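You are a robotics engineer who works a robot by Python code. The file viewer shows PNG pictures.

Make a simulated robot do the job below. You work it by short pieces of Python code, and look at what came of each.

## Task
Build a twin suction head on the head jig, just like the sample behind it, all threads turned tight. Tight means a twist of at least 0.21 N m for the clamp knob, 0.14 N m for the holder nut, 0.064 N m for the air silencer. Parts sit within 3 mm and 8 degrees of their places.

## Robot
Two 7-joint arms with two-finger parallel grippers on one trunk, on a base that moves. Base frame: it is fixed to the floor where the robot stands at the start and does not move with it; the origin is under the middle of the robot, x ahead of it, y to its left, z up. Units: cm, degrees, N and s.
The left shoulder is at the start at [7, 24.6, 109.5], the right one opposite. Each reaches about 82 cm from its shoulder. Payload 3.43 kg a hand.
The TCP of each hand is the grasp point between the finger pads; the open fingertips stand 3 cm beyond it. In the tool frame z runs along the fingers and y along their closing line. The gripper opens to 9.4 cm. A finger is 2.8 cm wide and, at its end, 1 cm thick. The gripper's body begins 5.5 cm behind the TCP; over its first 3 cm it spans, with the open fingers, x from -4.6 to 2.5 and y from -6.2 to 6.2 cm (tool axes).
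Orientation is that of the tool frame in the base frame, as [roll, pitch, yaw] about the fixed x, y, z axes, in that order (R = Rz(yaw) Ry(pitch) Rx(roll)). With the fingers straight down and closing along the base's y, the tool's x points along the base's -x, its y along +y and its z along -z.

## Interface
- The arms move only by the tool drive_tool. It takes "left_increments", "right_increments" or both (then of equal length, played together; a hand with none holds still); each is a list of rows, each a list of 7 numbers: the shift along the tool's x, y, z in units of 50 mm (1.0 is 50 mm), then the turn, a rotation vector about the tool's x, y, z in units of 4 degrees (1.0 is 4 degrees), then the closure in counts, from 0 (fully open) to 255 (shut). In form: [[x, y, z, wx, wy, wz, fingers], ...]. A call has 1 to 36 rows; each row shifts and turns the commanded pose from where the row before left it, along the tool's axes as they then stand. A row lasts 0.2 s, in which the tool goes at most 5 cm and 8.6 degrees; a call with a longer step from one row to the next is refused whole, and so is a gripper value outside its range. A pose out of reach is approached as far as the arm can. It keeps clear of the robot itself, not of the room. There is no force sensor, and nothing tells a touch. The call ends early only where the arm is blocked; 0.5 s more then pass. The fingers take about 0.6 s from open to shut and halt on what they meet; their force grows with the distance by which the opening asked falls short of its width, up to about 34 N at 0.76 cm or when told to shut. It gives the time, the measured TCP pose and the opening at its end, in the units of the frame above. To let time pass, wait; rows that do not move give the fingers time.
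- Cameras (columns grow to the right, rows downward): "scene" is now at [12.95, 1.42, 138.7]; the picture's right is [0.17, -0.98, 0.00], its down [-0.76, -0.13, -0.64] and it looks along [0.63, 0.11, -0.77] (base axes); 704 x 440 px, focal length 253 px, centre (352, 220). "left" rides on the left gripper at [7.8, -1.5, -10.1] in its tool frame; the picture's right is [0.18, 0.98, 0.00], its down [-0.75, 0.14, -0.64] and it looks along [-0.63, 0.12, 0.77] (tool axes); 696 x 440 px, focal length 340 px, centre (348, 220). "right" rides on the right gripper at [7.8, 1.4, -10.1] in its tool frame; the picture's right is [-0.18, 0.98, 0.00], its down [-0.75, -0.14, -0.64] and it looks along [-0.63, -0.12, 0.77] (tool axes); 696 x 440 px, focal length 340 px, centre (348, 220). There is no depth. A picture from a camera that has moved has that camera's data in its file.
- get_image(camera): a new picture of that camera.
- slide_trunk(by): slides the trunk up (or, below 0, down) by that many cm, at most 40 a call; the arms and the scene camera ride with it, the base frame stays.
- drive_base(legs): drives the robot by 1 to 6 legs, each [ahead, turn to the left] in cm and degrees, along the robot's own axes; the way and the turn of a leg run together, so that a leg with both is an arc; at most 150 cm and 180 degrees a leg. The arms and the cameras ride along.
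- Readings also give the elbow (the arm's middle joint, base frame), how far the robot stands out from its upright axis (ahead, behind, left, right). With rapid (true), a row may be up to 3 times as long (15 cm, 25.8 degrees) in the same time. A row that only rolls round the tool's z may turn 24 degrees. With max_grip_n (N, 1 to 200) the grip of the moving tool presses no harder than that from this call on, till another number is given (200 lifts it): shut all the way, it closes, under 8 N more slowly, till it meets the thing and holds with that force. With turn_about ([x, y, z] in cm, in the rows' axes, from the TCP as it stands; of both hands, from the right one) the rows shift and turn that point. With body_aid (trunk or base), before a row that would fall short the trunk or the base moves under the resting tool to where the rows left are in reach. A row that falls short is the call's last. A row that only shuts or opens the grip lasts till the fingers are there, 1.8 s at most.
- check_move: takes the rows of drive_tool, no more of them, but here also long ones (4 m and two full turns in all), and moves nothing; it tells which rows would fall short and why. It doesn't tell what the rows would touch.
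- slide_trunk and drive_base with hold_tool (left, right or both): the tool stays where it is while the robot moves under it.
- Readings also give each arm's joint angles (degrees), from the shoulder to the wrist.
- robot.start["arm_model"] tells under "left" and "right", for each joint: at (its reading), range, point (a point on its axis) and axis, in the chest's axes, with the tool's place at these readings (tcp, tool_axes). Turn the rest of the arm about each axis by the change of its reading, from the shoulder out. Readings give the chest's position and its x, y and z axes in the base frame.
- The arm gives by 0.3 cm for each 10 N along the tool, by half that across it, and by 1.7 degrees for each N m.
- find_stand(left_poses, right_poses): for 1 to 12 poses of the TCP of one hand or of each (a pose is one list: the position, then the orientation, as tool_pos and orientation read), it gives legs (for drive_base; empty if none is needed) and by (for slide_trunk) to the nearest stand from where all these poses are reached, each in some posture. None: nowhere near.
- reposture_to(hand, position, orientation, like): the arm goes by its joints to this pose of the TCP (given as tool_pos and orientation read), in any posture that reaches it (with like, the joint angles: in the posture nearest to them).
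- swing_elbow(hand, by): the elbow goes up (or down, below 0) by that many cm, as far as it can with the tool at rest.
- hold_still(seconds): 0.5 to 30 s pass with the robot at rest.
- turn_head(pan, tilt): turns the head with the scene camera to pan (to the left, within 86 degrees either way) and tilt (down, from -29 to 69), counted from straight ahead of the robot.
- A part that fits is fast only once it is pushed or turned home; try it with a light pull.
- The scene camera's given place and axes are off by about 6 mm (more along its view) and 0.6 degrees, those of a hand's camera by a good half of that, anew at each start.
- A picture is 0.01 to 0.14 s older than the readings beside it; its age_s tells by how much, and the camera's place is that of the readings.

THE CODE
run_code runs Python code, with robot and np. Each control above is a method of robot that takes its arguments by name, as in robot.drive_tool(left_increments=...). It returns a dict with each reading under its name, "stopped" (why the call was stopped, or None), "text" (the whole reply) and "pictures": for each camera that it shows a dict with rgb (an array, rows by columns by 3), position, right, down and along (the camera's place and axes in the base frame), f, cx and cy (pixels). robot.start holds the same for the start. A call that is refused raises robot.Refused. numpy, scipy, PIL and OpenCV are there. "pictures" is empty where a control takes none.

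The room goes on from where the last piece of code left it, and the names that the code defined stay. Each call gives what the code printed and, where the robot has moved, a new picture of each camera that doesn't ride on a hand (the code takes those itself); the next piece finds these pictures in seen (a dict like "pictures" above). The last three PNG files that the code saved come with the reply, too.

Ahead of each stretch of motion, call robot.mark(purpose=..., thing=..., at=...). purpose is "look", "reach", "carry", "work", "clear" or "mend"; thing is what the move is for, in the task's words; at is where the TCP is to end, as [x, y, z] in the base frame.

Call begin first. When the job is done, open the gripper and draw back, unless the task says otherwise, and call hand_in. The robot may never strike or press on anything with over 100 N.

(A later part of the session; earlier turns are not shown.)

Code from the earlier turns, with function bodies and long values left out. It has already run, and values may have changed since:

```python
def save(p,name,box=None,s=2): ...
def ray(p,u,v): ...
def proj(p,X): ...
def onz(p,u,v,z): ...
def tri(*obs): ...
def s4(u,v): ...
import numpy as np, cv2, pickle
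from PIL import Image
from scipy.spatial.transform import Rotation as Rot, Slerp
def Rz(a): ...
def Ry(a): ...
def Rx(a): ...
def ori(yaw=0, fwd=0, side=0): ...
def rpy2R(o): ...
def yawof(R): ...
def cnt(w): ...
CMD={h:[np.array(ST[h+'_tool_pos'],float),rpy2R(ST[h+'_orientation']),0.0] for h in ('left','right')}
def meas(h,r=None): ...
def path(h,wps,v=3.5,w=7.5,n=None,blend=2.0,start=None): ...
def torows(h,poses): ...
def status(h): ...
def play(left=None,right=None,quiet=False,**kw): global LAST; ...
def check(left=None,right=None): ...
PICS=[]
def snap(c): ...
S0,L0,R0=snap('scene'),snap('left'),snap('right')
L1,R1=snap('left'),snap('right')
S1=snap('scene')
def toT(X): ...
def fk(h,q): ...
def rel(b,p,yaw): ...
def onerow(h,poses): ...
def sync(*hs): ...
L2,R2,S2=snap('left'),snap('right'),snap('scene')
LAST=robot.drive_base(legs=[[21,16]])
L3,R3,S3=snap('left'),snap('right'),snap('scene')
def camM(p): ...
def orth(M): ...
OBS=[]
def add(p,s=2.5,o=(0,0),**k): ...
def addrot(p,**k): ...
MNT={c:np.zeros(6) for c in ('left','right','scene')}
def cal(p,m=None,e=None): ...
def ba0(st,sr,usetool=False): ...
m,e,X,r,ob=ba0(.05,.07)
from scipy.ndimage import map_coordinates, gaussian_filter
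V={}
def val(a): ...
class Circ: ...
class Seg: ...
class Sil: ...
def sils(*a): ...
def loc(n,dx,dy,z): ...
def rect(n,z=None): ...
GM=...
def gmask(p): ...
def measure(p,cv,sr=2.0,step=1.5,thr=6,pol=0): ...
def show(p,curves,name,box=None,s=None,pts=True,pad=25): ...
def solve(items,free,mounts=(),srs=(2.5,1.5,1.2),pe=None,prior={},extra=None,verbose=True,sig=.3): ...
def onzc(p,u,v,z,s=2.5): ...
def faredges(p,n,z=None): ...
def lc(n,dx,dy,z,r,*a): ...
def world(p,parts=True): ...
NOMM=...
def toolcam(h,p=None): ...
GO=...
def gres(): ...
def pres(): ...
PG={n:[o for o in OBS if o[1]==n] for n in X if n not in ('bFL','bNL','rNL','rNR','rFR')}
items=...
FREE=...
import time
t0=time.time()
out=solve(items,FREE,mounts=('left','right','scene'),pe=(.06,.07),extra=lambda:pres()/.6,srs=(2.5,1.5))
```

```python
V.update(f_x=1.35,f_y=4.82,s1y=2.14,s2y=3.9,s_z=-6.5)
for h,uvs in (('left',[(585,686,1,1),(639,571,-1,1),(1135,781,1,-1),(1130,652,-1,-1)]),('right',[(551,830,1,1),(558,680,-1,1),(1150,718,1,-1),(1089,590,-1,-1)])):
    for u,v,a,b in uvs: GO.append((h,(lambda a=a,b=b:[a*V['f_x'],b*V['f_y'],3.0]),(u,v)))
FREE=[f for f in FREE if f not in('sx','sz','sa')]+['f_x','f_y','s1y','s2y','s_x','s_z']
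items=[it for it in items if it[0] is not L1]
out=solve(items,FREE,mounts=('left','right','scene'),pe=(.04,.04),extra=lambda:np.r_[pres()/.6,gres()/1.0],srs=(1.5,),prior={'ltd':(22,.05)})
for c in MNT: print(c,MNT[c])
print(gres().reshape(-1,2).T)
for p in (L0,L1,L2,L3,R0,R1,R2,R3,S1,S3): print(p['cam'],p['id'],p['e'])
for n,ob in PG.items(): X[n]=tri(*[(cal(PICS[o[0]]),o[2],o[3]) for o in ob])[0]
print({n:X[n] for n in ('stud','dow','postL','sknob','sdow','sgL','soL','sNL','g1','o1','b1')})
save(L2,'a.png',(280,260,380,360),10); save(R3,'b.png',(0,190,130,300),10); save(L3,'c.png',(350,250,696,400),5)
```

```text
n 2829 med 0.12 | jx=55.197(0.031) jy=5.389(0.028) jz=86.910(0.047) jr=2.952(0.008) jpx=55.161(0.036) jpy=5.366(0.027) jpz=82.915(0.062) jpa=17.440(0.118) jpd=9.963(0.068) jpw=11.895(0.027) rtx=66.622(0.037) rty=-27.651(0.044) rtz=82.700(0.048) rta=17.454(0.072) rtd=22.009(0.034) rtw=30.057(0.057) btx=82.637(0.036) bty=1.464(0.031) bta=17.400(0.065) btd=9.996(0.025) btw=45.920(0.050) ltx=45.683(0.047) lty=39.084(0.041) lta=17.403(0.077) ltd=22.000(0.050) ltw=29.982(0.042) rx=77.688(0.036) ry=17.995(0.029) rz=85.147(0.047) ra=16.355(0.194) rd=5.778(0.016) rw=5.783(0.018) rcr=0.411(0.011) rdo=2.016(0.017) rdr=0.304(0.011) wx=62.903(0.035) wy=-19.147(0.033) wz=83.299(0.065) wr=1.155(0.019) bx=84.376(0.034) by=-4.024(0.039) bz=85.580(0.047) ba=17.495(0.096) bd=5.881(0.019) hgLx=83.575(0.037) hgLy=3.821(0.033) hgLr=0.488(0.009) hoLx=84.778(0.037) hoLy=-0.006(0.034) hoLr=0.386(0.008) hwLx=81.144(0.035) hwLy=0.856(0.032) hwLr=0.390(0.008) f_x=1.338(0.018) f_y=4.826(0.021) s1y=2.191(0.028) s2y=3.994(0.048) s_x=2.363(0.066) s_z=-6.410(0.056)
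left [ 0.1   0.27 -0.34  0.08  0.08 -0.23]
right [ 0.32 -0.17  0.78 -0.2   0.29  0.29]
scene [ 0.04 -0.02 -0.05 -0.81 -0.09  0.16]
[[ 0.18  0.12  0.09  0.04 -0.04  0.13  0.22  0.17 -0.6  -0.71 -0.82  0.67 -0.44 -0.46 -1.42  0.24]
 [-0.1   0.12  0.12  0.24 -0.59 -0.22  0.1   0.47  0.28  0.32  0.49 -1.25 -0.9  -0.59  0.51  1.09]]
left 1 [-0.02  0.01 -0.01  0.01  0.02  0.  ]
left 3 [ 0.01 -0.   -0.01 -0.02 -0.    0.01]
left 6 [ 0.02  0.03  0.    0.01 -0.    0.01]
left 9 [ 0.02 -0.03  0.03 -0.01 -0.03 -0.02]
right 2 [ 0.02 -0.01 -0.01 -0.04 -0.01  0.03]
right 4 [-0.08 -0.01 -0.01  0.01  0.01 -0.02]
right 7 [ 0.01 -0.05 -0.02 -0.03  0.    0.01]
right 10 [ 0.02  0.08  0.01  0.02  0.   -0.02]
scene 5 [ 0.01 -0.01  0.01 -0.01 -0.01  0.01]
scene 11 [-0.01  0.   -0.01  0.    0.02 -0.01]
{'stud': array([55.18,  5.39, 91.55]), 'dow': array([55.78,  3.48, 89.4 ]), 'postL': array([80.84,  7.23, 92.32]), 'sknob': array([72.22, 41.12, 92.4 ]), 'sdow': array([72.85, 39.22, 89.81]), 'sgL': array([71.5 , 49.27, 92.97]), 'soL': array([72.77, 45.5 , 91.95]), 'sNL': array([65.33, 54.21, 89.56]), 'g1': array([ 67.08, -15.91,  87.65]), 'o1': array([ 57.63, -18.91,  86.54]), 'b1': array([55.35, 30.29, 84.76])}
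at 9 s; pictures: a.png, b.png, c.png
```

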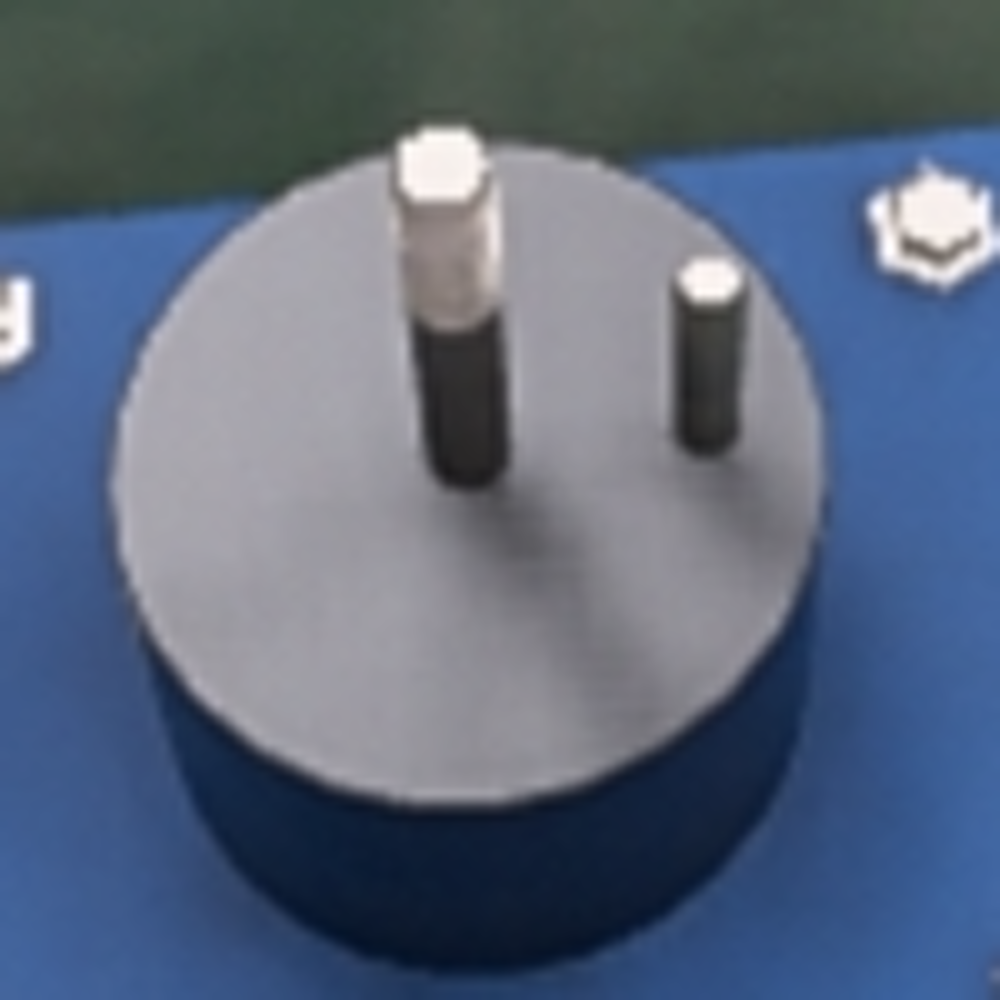

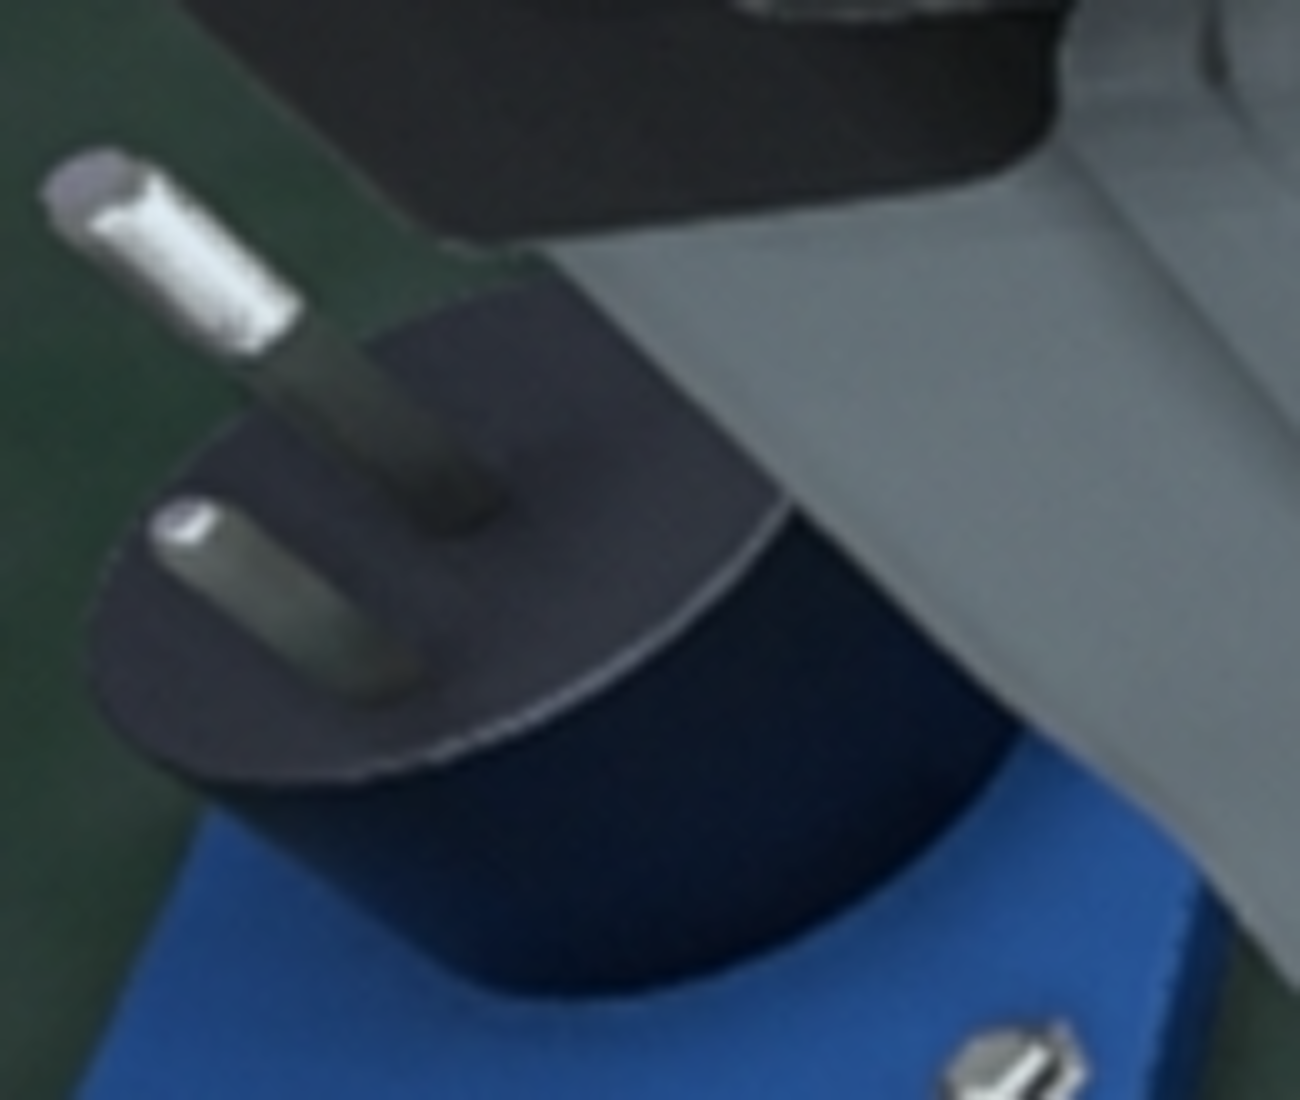

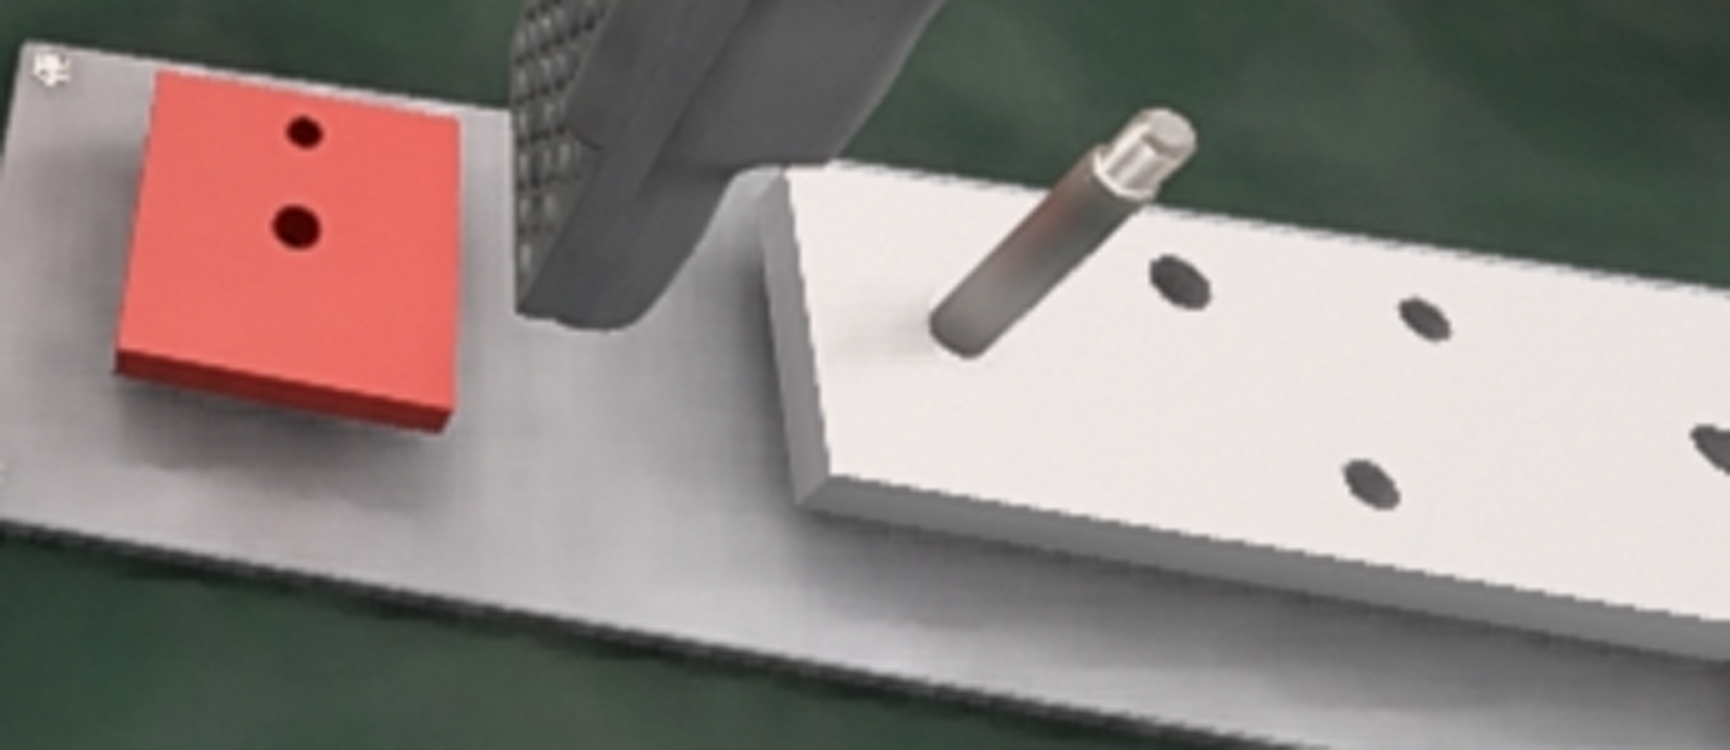

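```python
V.update(rzb=84.0,bzb=84.0,studr=.36,dowr=.27,dx=55.78,dy=3.48)
solve([(L3,rect('r','rzb')[0]),(R3,rect('r','rzb')[1]),(L2,rect('r','rzb')[0]),(L3,rect('b','bzb')[0])],['rzb','bzb'])
solve([(p,c) for p in (L2,R3) for c in sils('jx','jy',87.2,89.3,'studr')+sils('dx','dy',87.1,89,'dowr')],['studr','dowr','dx','dy'])
print('dowel',np.hypot(V['dx']-V['jx'],V['dy']-V['jy']),np.degrees(np.arctan2(V['dy']-V['jy'],V['dx']-V['jx']))+90)
# bar holes in R3
for n,(u,v),r in (('hc',(872,967),.41),('hd',(888,1043),.3)):
    q=onzc(R3,u,v,V['bz']); V.update({n+'x':q[0],n+'y':q[1],n+'r':r})
V.update(pLx=80.84,pLy=7.23,pr=.42)
solve([(R3,Circ(n+'x',n+'y','bz',n+'r')) for n in ('hc','hd')]+[(p,c) for p in (L3,R3) for c in sils('pLx','pLy',86,90.5,'pr')],'hcx hcy hcr hdx hdy hdr pLx pLy pr'.split())
def tob(n):
    d=np.array([V[n+'x']-V['hcx'],V[n+'y']-V['hcy'],0]); return (Rz(-V['ba'])@d)[:2]
for n in ('hd','hgL','hoL','hwL','pL','b'): print(n,tob(n))
V.update(sx=72.25,sy=41.1,sz=89.7,sa=17.4,sd=5.88,sw=28.5,szb=88.1)
its=[(L1,rect('s')[0]),(L1,rect('s')[3]),(L3,rect('s')[0]),(L3,rect('s')[1]),(L0,rect('s')[0]),(L2,rect('s')[0]),(L1,rect('s','szb')[0]),(L1,lc('s',0,-2,'sz',.3)),(L0,rect('s')[1]),(L0,rect('s')[3])]
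solve(its,'sx sy sz sa sw szb'.split(),srs=(4,2.5,1.5))
def stack(x,y):
    return [Circ(x,y,V['sz']+z,r) for z,r in STK]
STK=[(0,1.15),(.8,1.15),(3.2,1.75),(4.0,1.75),(5.6,2.5),(7.7,3.1)]
pLs=loc('s',0,11.8,0)(); pRs=loc('s',0,-11.8,0)()
_=show(L1,rect('s')+rect('s','szb')[:1]+stack(*pLs[:2])+stack(*pRs[:2]),'a.png',(100,190,696,440),3)
```

```text
n 126 med 0.17 | rzb=84.021(0.014) bzb=84.047(0.028)
n 49 med 0.10 | studr=0.365(0.008) dowr=0.297(0.005) dx=55.715(0.016) dy=3.480(0.006)
dowel 1.9775591906315064 15.187480567574525
n 130 med 0.09 | hcx=84.451(0.013) hcy=-4.314(0.012) hcr=0.405(0.009) hdx=85.057(0.012) hdy=-6.226(0.012) hdr=0.309(0.009) pLx=80.839(0.010) pLy=7.179(0.009) pr=0.485(0.005)
hd [ 0.   -2.01]
hgL [1.61 8.02]
hoL [1.61 4.01]
hwL [-1.6   5.93]
pL [ 0.01 12.05]
b [0.02 0.3 ]
n 379 med 0.16 | sx=72.284(0.015) sy=41.116(0.012) sz=89.762(0.014) sa=17.421(0.056) sw=28.952(0.020) szb=88.175(0.018)
a.png box (100, 190, 696, 440) s 3
at 9 s; pictures: a.png
```

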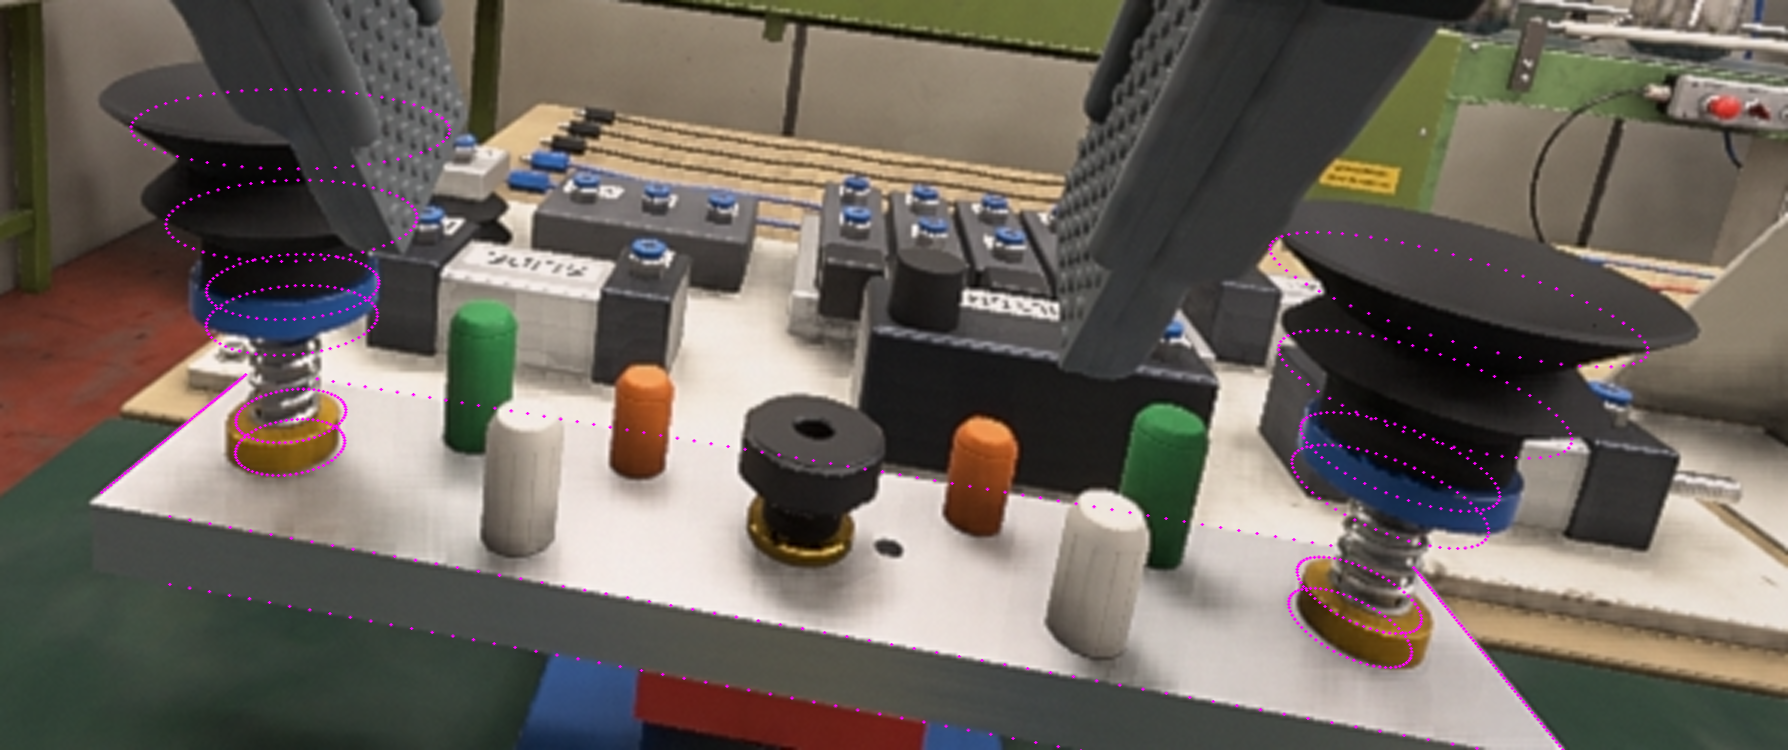

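```python
def tp(p):  # tool pose from the camera's data
    a,M=NOMM[p['cam']]; Rt=orth(camM(p))@M.T; return np.array(p['position'])-Rt@a,Rt
def look(h):
    p=snap(h); t,Rt=tp(p); m=meas(h)
    print(f"{h} cam-tool {t} yaw {yawof(Rt):.2f} tilt {Rot.from_matrix(Rt@ori(yawof(Rt)).T).as_rotvec(degrees=True)[:2]} | minus cmd {t-CMD[h][0]} minus reading {t-m[0]}")
    return p
for h,p in (('left',L3),('right',R3)): CMD[h][0],CMD[h][1]=tp(p)
gl=np.array([V['rx'],V['ry'],87.2]); gr=np.array([V['hcx'],V['hcy'],87.2])
robot.mark(purpose='reach',thing='red adapter plate and bar',at=gl.tolist())
up=np.array([0,0,1.])
play(left=path('left',[([73.5,16.7,100.5],ori(V['ra'])),(gl+6*up,None,cnt(7.6)),(gl,)],v=2.5,n=10),right=path('right',[(gr+6*up,ori(V['ba']+90),cnt(7.8)),(gr,)],v=2.5,n=10))
L4,R4=look('left'),look('right')
show(L4,world(L4),'a.png',(0,0,696,440),2.5); _=show(R4,world(R4)+[Circ(n+'x',n+'y','bz',n+'r') for n in ('hc','hd')],'b.png',(0,0,696,440),2.5)
```

```text
left t=11.0 pos [77.54 18.04 87.52] yaw 16.4 err [-0.15  0.05  0.32] rot [0.26 0.18 0.04] w 7.61 j [103.8, -0.9, 58.6, 57.8, -35.2, -86.3, 75.3]
right t=11.0 pos [84.34 -4.46 87.31] yaw 107.3 err [-0.11 -0.15  0.11] rot [ 0.16  0.16 -0.19] w 7.83 j [101.4, 41.6, 67.5, 80.7, -51.6, -91.6, -27.7]
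left cam-tool [77.46 17.94 87.45] yaw 16.33 tilt [0.31 0.22] | minus cmd [-0.23 -0.05  0.25] minus reading [-0.08 -0.1  -0.07]
right cam-tool [84.25 -4.54 87.12] yaw 107.32 tilt [0.23 0.1 ] | minus cmd [-0.2  -0.23 -0.08] minus reading [-0.09 -0.08 -0.19]
a.png box (0, 0, 696, 440) s 2.5
b.png box (0, 0, 696, 440) s 2.5
at 11 s; pictures: scene, a.png, b.png
```

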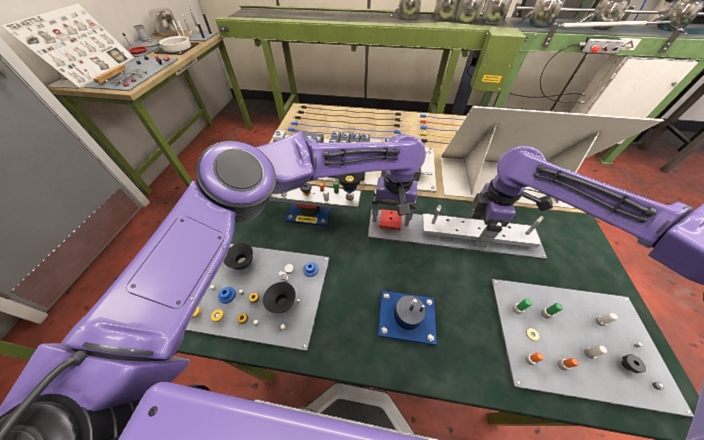

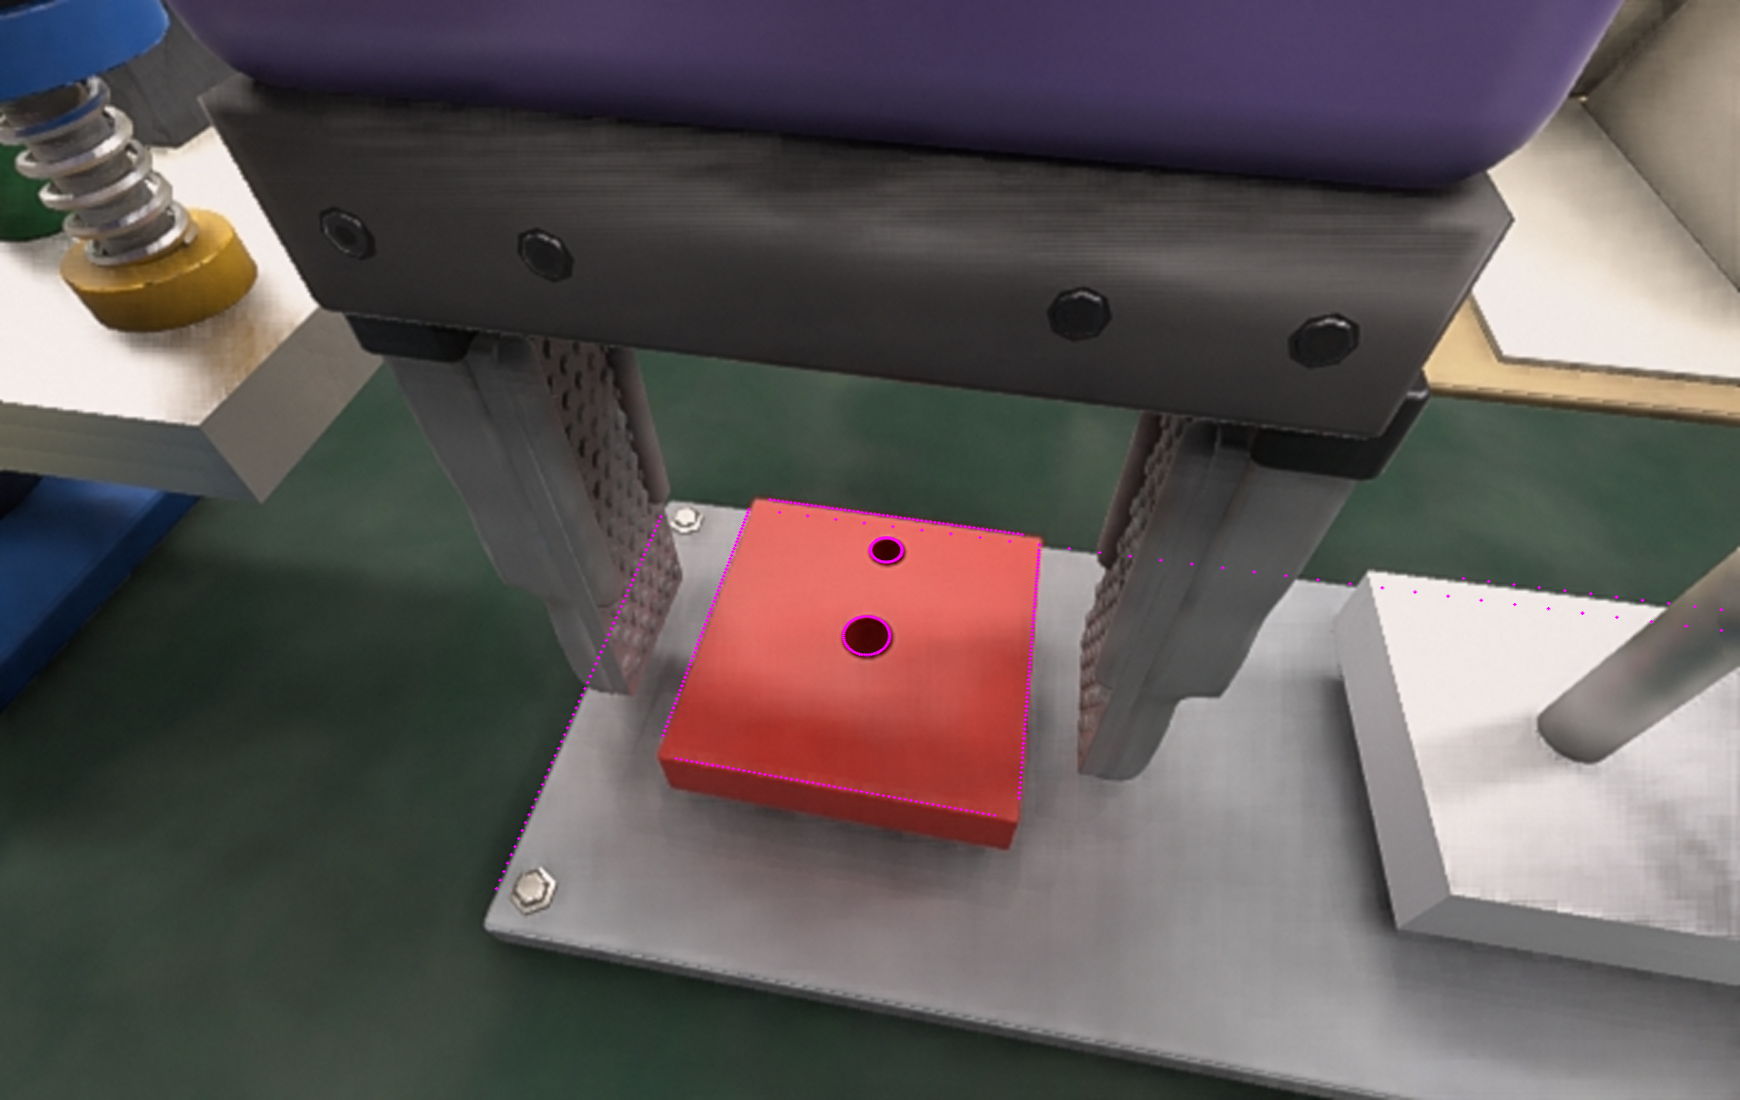

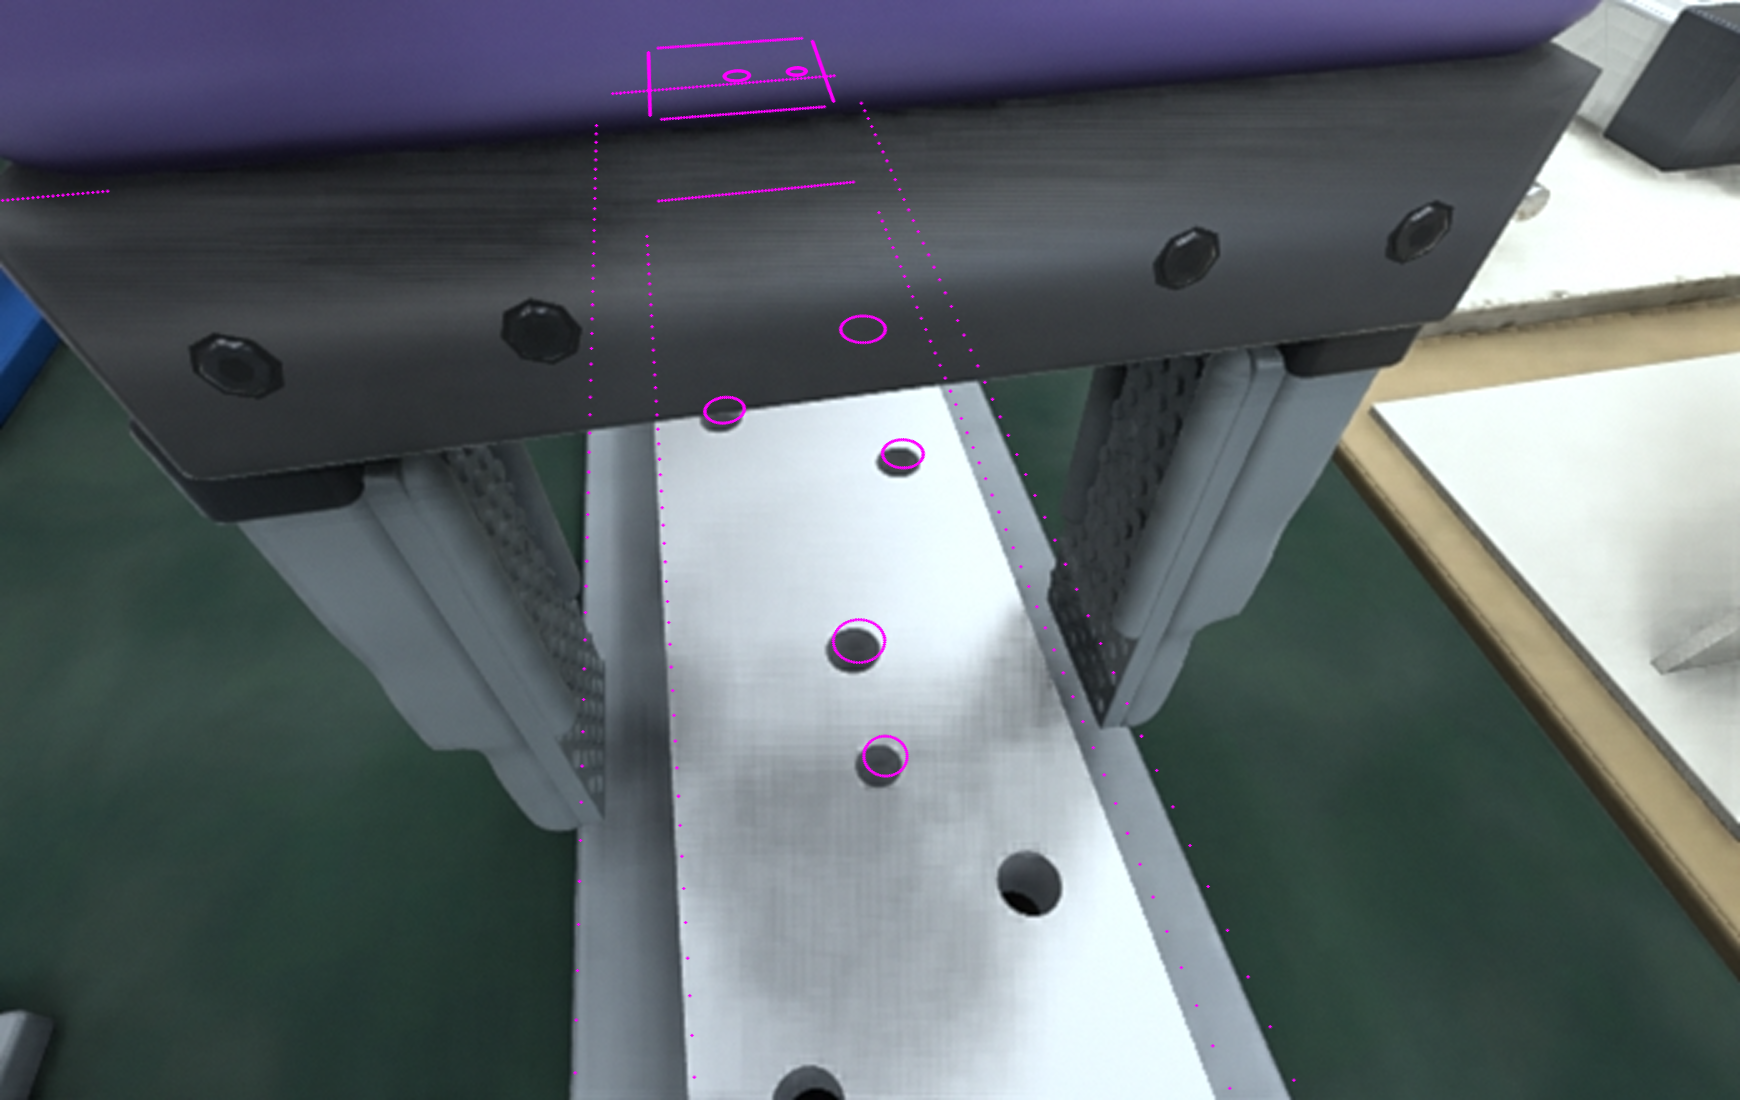

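```python
BODY={'left':[(0,0),(1740,0),(1620,30),(1520,215),(1392,445),(315,316),(195,95),(160,0)],'right':[(0,0),(1740,0),(1608,70),(1460,328),(185,487),(0,230)]}
def gmask(p):
    m=np.ones((440,p['rgb'].shape[1]),np.uint8); h=p['cam']
    if h=='scene': return m
    cv2.fillPoly(m,[np.round(np.array(BODY[h])/2.5).astype(np.int32)],0)
    c=cal(toolcam(h)); y0=p['w']/2+.05
    for sg in (1,-1):
        for (za,zb,ta,tb) in ((.7,3.05,1.35,1.1),(-5.5,1.0,2.3,1.9)):
            Q=np.array([[x,sg*(y0+d),z] for x in (-1.5,1.5) for z,t in ((za,ta),(zb,tb)) for d in (0,t)])
            cv2.fillConvexPoly(m,cv2.convexHull(np.round(proj(c,Q)).astype(np.int32)),0)
    return cv2.erode(m,np.ones((3,3),np.uint8))
def fuse(p):
    if p['cam']=='scene' or 'raw' in p: return p
    p['raw']=tp(p); a,M=NOMM[p['cam']]
    t=(p['raw'][0]+p['tool'][0])/2; Rt=orth(p['raw'][1]+p['tool'][1]); C=Rt@M
    p.update(position=t+Rt@a,right=C[:,0],down=C[:,1],along=C[:,2]); p.pop('e',None); return p
for p in PICS:
    if p['cam']!='scene':
        p['w']=p['w'] or (9.4 if p['id']<L4['id'] else LAST[p['cam']+'_gripper_width']); p.pop('fl',None); fuse(p)
def ttp(p):  # best tool pose of a picture (with its fitted correction)
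    t,Rt=tp(p); e=p.get('e',np.zeros(6)); Q=Rot.from_rotvec(e[3:],degrees=True).as_matrix(); c=cal(p,e=np.zeros(6))['position']
    return c+e[:3]+Q@(t-c),Q@Rt
def look(h,quiet=False):
    p=snap(h); p['w']=LAST[h+'_gripper_width']; p['cmd']=list(CMD[h]); fuse(p); t,Rt=tp(p)
    if not quiet: print(f"{h} #{p['id']} tool {t} yaw {yawof(Rt):.2f} tilt {Rot.from_matrix(Rt@ori(yawof(Rt)).T).as_rotvec(degrees=True)[:2]} | minus cmd {t-CMD[h][0]} cam-reading {p['raw'][0]-p['tool'][0]}")
    return p
V.update(bx=V['hcx'],by=V['hcy'],bw=29.0,hx=1.6,hgy=8.0,hoy=4.0,hwy=6.0,hdy=2.0,hgr=.49,hor=.39,hwr=.39)
def holes(n='b',z='bz'):
    out=[lc(n,0,0,z,'hcr'),lc(n,0,lambda:-V['hdy'],z,'hdr')]
    for s in (1,-1):
        out+=[lc(n,'hx',lambda s=s:s*V['hgy'],z,'hgr'),lc(n,'hx',lambda s=s:s*V['hoy'],z,'hor'),lc(n,lambda:-V['hx'],lambda s=s:s*V['hwy'],z,'hwr')]
    return out
def fixed(p): return [Circ('jx','jy','jz','jr')]+faredges(p,'jp')+faredges(p,'rt')+faredges(p,'bt','rtz')+faredges(p,'lt','rtz')
def redc(): return rect('r')+[Circ('rx','ry','rz','rcr'),lc('r','rdo',0,'rz','rdr')]
CAL=[(p,c) for p in (L0,L2,L3,L4,R0,R1,R2,R3,R4) for c in fixed(p)+redc()+[Circ('wx','wy','wz','wr',100,260)]+faredges(p,'b')+holes()]+[(p,c) for p in (S1,S3) for c in fixed(p)]
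CAL+=[(L1,rect('s')[0]),(L1,rect('s')[3]),(L3,rect('s')[0]),(L3,rect('s')[1]),(L0,rect('s')[0]),(L2,rect('s')[0]),(L1,lc('s',0,-2,'sz',.3)),(L0,rect('s')[1]),(L0,rect('s')[3]),(L4,rect('s')[0]),(L4,rect('s')[1])]
FREE=[f for f in FREE if f[:3] not in ('hgL','hoL','hwL')]+'hx hgy hoy hwy hdy hgr hor hwr hcr hdr bw sx sy sz sa sw'.split()
out=solve(CAL,FREE,mounts=('left','right','scene'),pe=(.05,.06),extra=lambda:np.r_[pres()/.6,gres()/1.0],srs=(4,2,1.3),prior={'ltd':(22,.05)})
for c in MNT: print(c,MNT[c])
for p in (L0,L1,L2,L3,L4,R0,R1,R2,R3,R4): print(p['cam'],p['id'],p['e'],'raw',ttp(p)[0]-p['raw'][0],'reading',ttp(p)[0]-p['tool'][0])
print(ttp(L4)[0],ttp(R4)[0])
```

```text
n 3840 med 0.13 | jx=55.167(0.034) jy=5.402(0.030) jz=86.899(0.055) jr=2.952(0.009) jpx=55.122(0.037) jpy=5.377(0.029) jpz=82.902(0.066) jpa=17.352(0.119) jpd=9.985(0.067) jpw=11.907(0.027) rtx=66.542(0.040) rty=-27.702(0.046) rtz=82.702(0.055) rta=17.361(0.073) rtd=22.031(0.033) rtw=30.049(0.053) btx=82.611(0.033) bty=1.415(0.033) bta=17.331(0.055) btd=10.008(0.020) btw=45.956(0.049) ltx=45.697(0.049) lty=39.123(0.043) lta=17.329(0.078) ltd=22.000(0.050) ltw=29.990(0.041) rx=77.678(0.033) ry=17.961(0.029) rz=85.182(0.053) ra=16.293(0.112) rd=5.785(0.013) rw=5.786(0.013) rcr=0.437(0.006) rdo=2.010(0.011) rdr=0.329(0.006) wx=62.861(0.036) wy=-19.183(0.036) wz=83.264(0.068) wr=1.151(0.019) bx=84.404(0.031) by=-4.329(0.032) bz=85.592(0.053) ba=17.381(0.058) bd=5.851(0.012) f_x=1.342(0.018) f_y=4.843(0.024) s1y=2.206(0.029) s2y=4.022(0.052) s_x=2.353(0.067) s_z=-6.430(0.060) hx=1.605(0.004) hgy=8.010(0.014) hoy=4.017(0.009) hwy=5.905(0.011) hdy=2.017(0.008) hgr=0.483(0.008) hor=0.411(0.004) hwr=0.398(0.006) hcr=0.419(0.005) hdr=0.326(0.005) bw=29.083(0.052) sx=72.279(0.042) sy=41.129(0.036) sz=89.829(0.053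) sa=17.336(0.075) sw=29.049(0.036)
left [ 0.11  0.27 -0.39  0.13  0.08 -0.18]
right [ 0.31 -0.18  0.73 -0.2   0.31  0.36]
scene [-0.04  0.02 -0.11 -0.79 -0.02  0.22]
left 1 [-0.    0.02  0.01  0.01  0.02 -0.03] raw [ 0.    0.05 -0.05] reading [-0.01 -0.01  0.05]
left 3 [-0.    0.01  0.01  0.01 -0.    0.01] raw [0.02 0.01 0.06] reading [-0.03  0.02 -0.04]
left 6 [-0.02  0.   -0.02 -0.01  0.01 -0.05] raw [ 0.01  0.04 -0.03] reading [-0.04 -0.05 -0.01]
left 9 [ 0.02 -0.03  0.04  0.   -0.06  0.05] raw [ 0.03 -0.08  0.01] reading [0.02 0.03 0.1 ]
left 14 [ 0.01 -0.02 -0.05 -0.02  0.01  0.  ] raw [ 0.05  0.03 -0.02] reading [-0.04 -0.07 -0.08]
right 2 [ 0.04 -0.01 -0.02 -0.03  0.    0.04] raw [-0.03 -0.02 -0.03] reading [ 0.11  0.01 -0.01]
right 4 [-0.06  0.    0.01 -0.02 -0.   -0.01] raw [-0.12 -0.05 -0.06] reading [-0.01  0.04  0.07]
right 7 [ 0.03 -0.04 -0.03 -0.03  0.02 -0.03] raw [-0.05 -0.09 -0.02] reading [ 0.11 -0.   -0.05]
right 10 [-0.    0.03 -0.01  0.02  0.   -0.03] raw [-0.03  0.08 -0.01] reading [ 0.04 -0.01  0.  ]
right 15 [-0.    0.03  0.05  0.01 -0.01  0.02] raw [0.04 0.08 0.14] reading [-0.05 -0.01 -0.04]
[77.5  17.97 87.44] [84.29 -4.47 87.27]
at 11 s; pictures: none, as the robot has not moved
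```

```python
def adopt(p,gp=1.0,gr=0.7):
    h=p['cam']; t,Rt=ttp(p); c=CMD[h]
    c[0]=c[0]+gp*(t-c[0]); c[1]=Rot.from_rotvec(gr*Rot.from_matrix(Rt@c[1].T).as_rotvec()).as_matrix()@c[1]
adopt(L4,gr=.9); adopt(R4,gr=.9)
TA=17.35; fw=Rz(TA)[:,0]; lf=Rz(TA)[:,1]
gl=np.array([V['rx'],V['ry'],87.2]); gr=np.array([V['bx'],V['by'],87.2])
Ol,Or=ori(V['ra']),ori(V['ba']+90)
robot.mark(purpose='reach',thing='red adapter plate and bar',at=gl.tolist())
play(left=[(gl,Ol,cnt(6.8)),(gl,Ol,cnt(6.2)),(gl,Ol,255)],right=[(gr,Or,cnt(7.0)),(gr,Or,cnt(6.3)),(gr,Or,255)])
L5,R5=look('left'),look('right')
robot.mark(purpose='carry',thing='red adapter plate and bar',at=(gl+5*up).tolist())
play(left=path('left',[(gl+4*up,)],n=4),right=path('right',[(gr+4*up,)],n=4))
L6,R6=look('left'),look('right')
show(L5,redc(),'a.png',(170,150,520,400),4); show(R5,holes()+rect('b'),'b.png',(170,140,520,440),3.5)
Image.fromarray(np.hstack([L6['rgb'],R6['rgb']])).save('c.png')
```

```text
left t=12.8 pos [77.64 17.84 87.21] yaw 16.4 err [-0.04 -0.12  0.01] rot [-0.16 -0.15  0.11] w 5.72 j [103.3, -1.2, 58.5, 57.0, -35.3, -85.8, 74.7]
right t=12.8 pos [84.31 -4.31 87.16] yaw 107.4 err [-0.09  0.02 -0.04] rot [-0.32  0.01  0.02] w 5.79 j [101.3, 40.9, 67.3, 80.1, -51.7, -91.7, -27.5]
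left #16 tool [77.69 17.89 87.18] yaw 16.38 tilt [-0.1  -0.11] | minus cmd [ 0.01 -0.07 -0.02] cam-reading [ 0.09  0.1  -0.06]
right #17 tool [84.41 -4.24 87.2 ] yaw 107.41 tilt [-0.28 -0.06] | minus cmd [0.01 0.09 0.  ] cam-reading [0.2  0.14 0.08]
left t=15.1 pos [77.73 18.02 91.11] yaw 16.4 err [ 0.05  0.06 -0.09] rot [-0.19 -0.06  0.11] w 5.72 j [107.7, -0.5, 59.2, 58.0, -31.1, -89.6, 75.7]
right t=15.1 pos [84.3  -4.13 91.14] yaw 107.4 err [-0.1   0.2  -0.06] rot [-0.32  0.01  0.02] w 5.79 j [106.3, 41.1, 66.7, 81.1, -47.1, -96.0, -25.7]
left #18 tool [77.74 18.04 91.08] yaw 16.40 tilt [-0.14  0.03] | minus cmd [ 0.06  0.08 -0.12] cam-reading [ 0.01  0.05 -0.05]
right #19 tool [84.27 -4.18 91.12] yaw 107.34 tilt [-0.26 -0.  ] | minus cmd [-0.13  0.15 -0.08] cam-reading [-0.05 -0.1  -0.04]
a.png box (170, 150, 520, 400) s 4
b.png box (170, 140, 520, 440) s 3.5
at 15 s; pictures: scene, a.png, b.png, c.png
```

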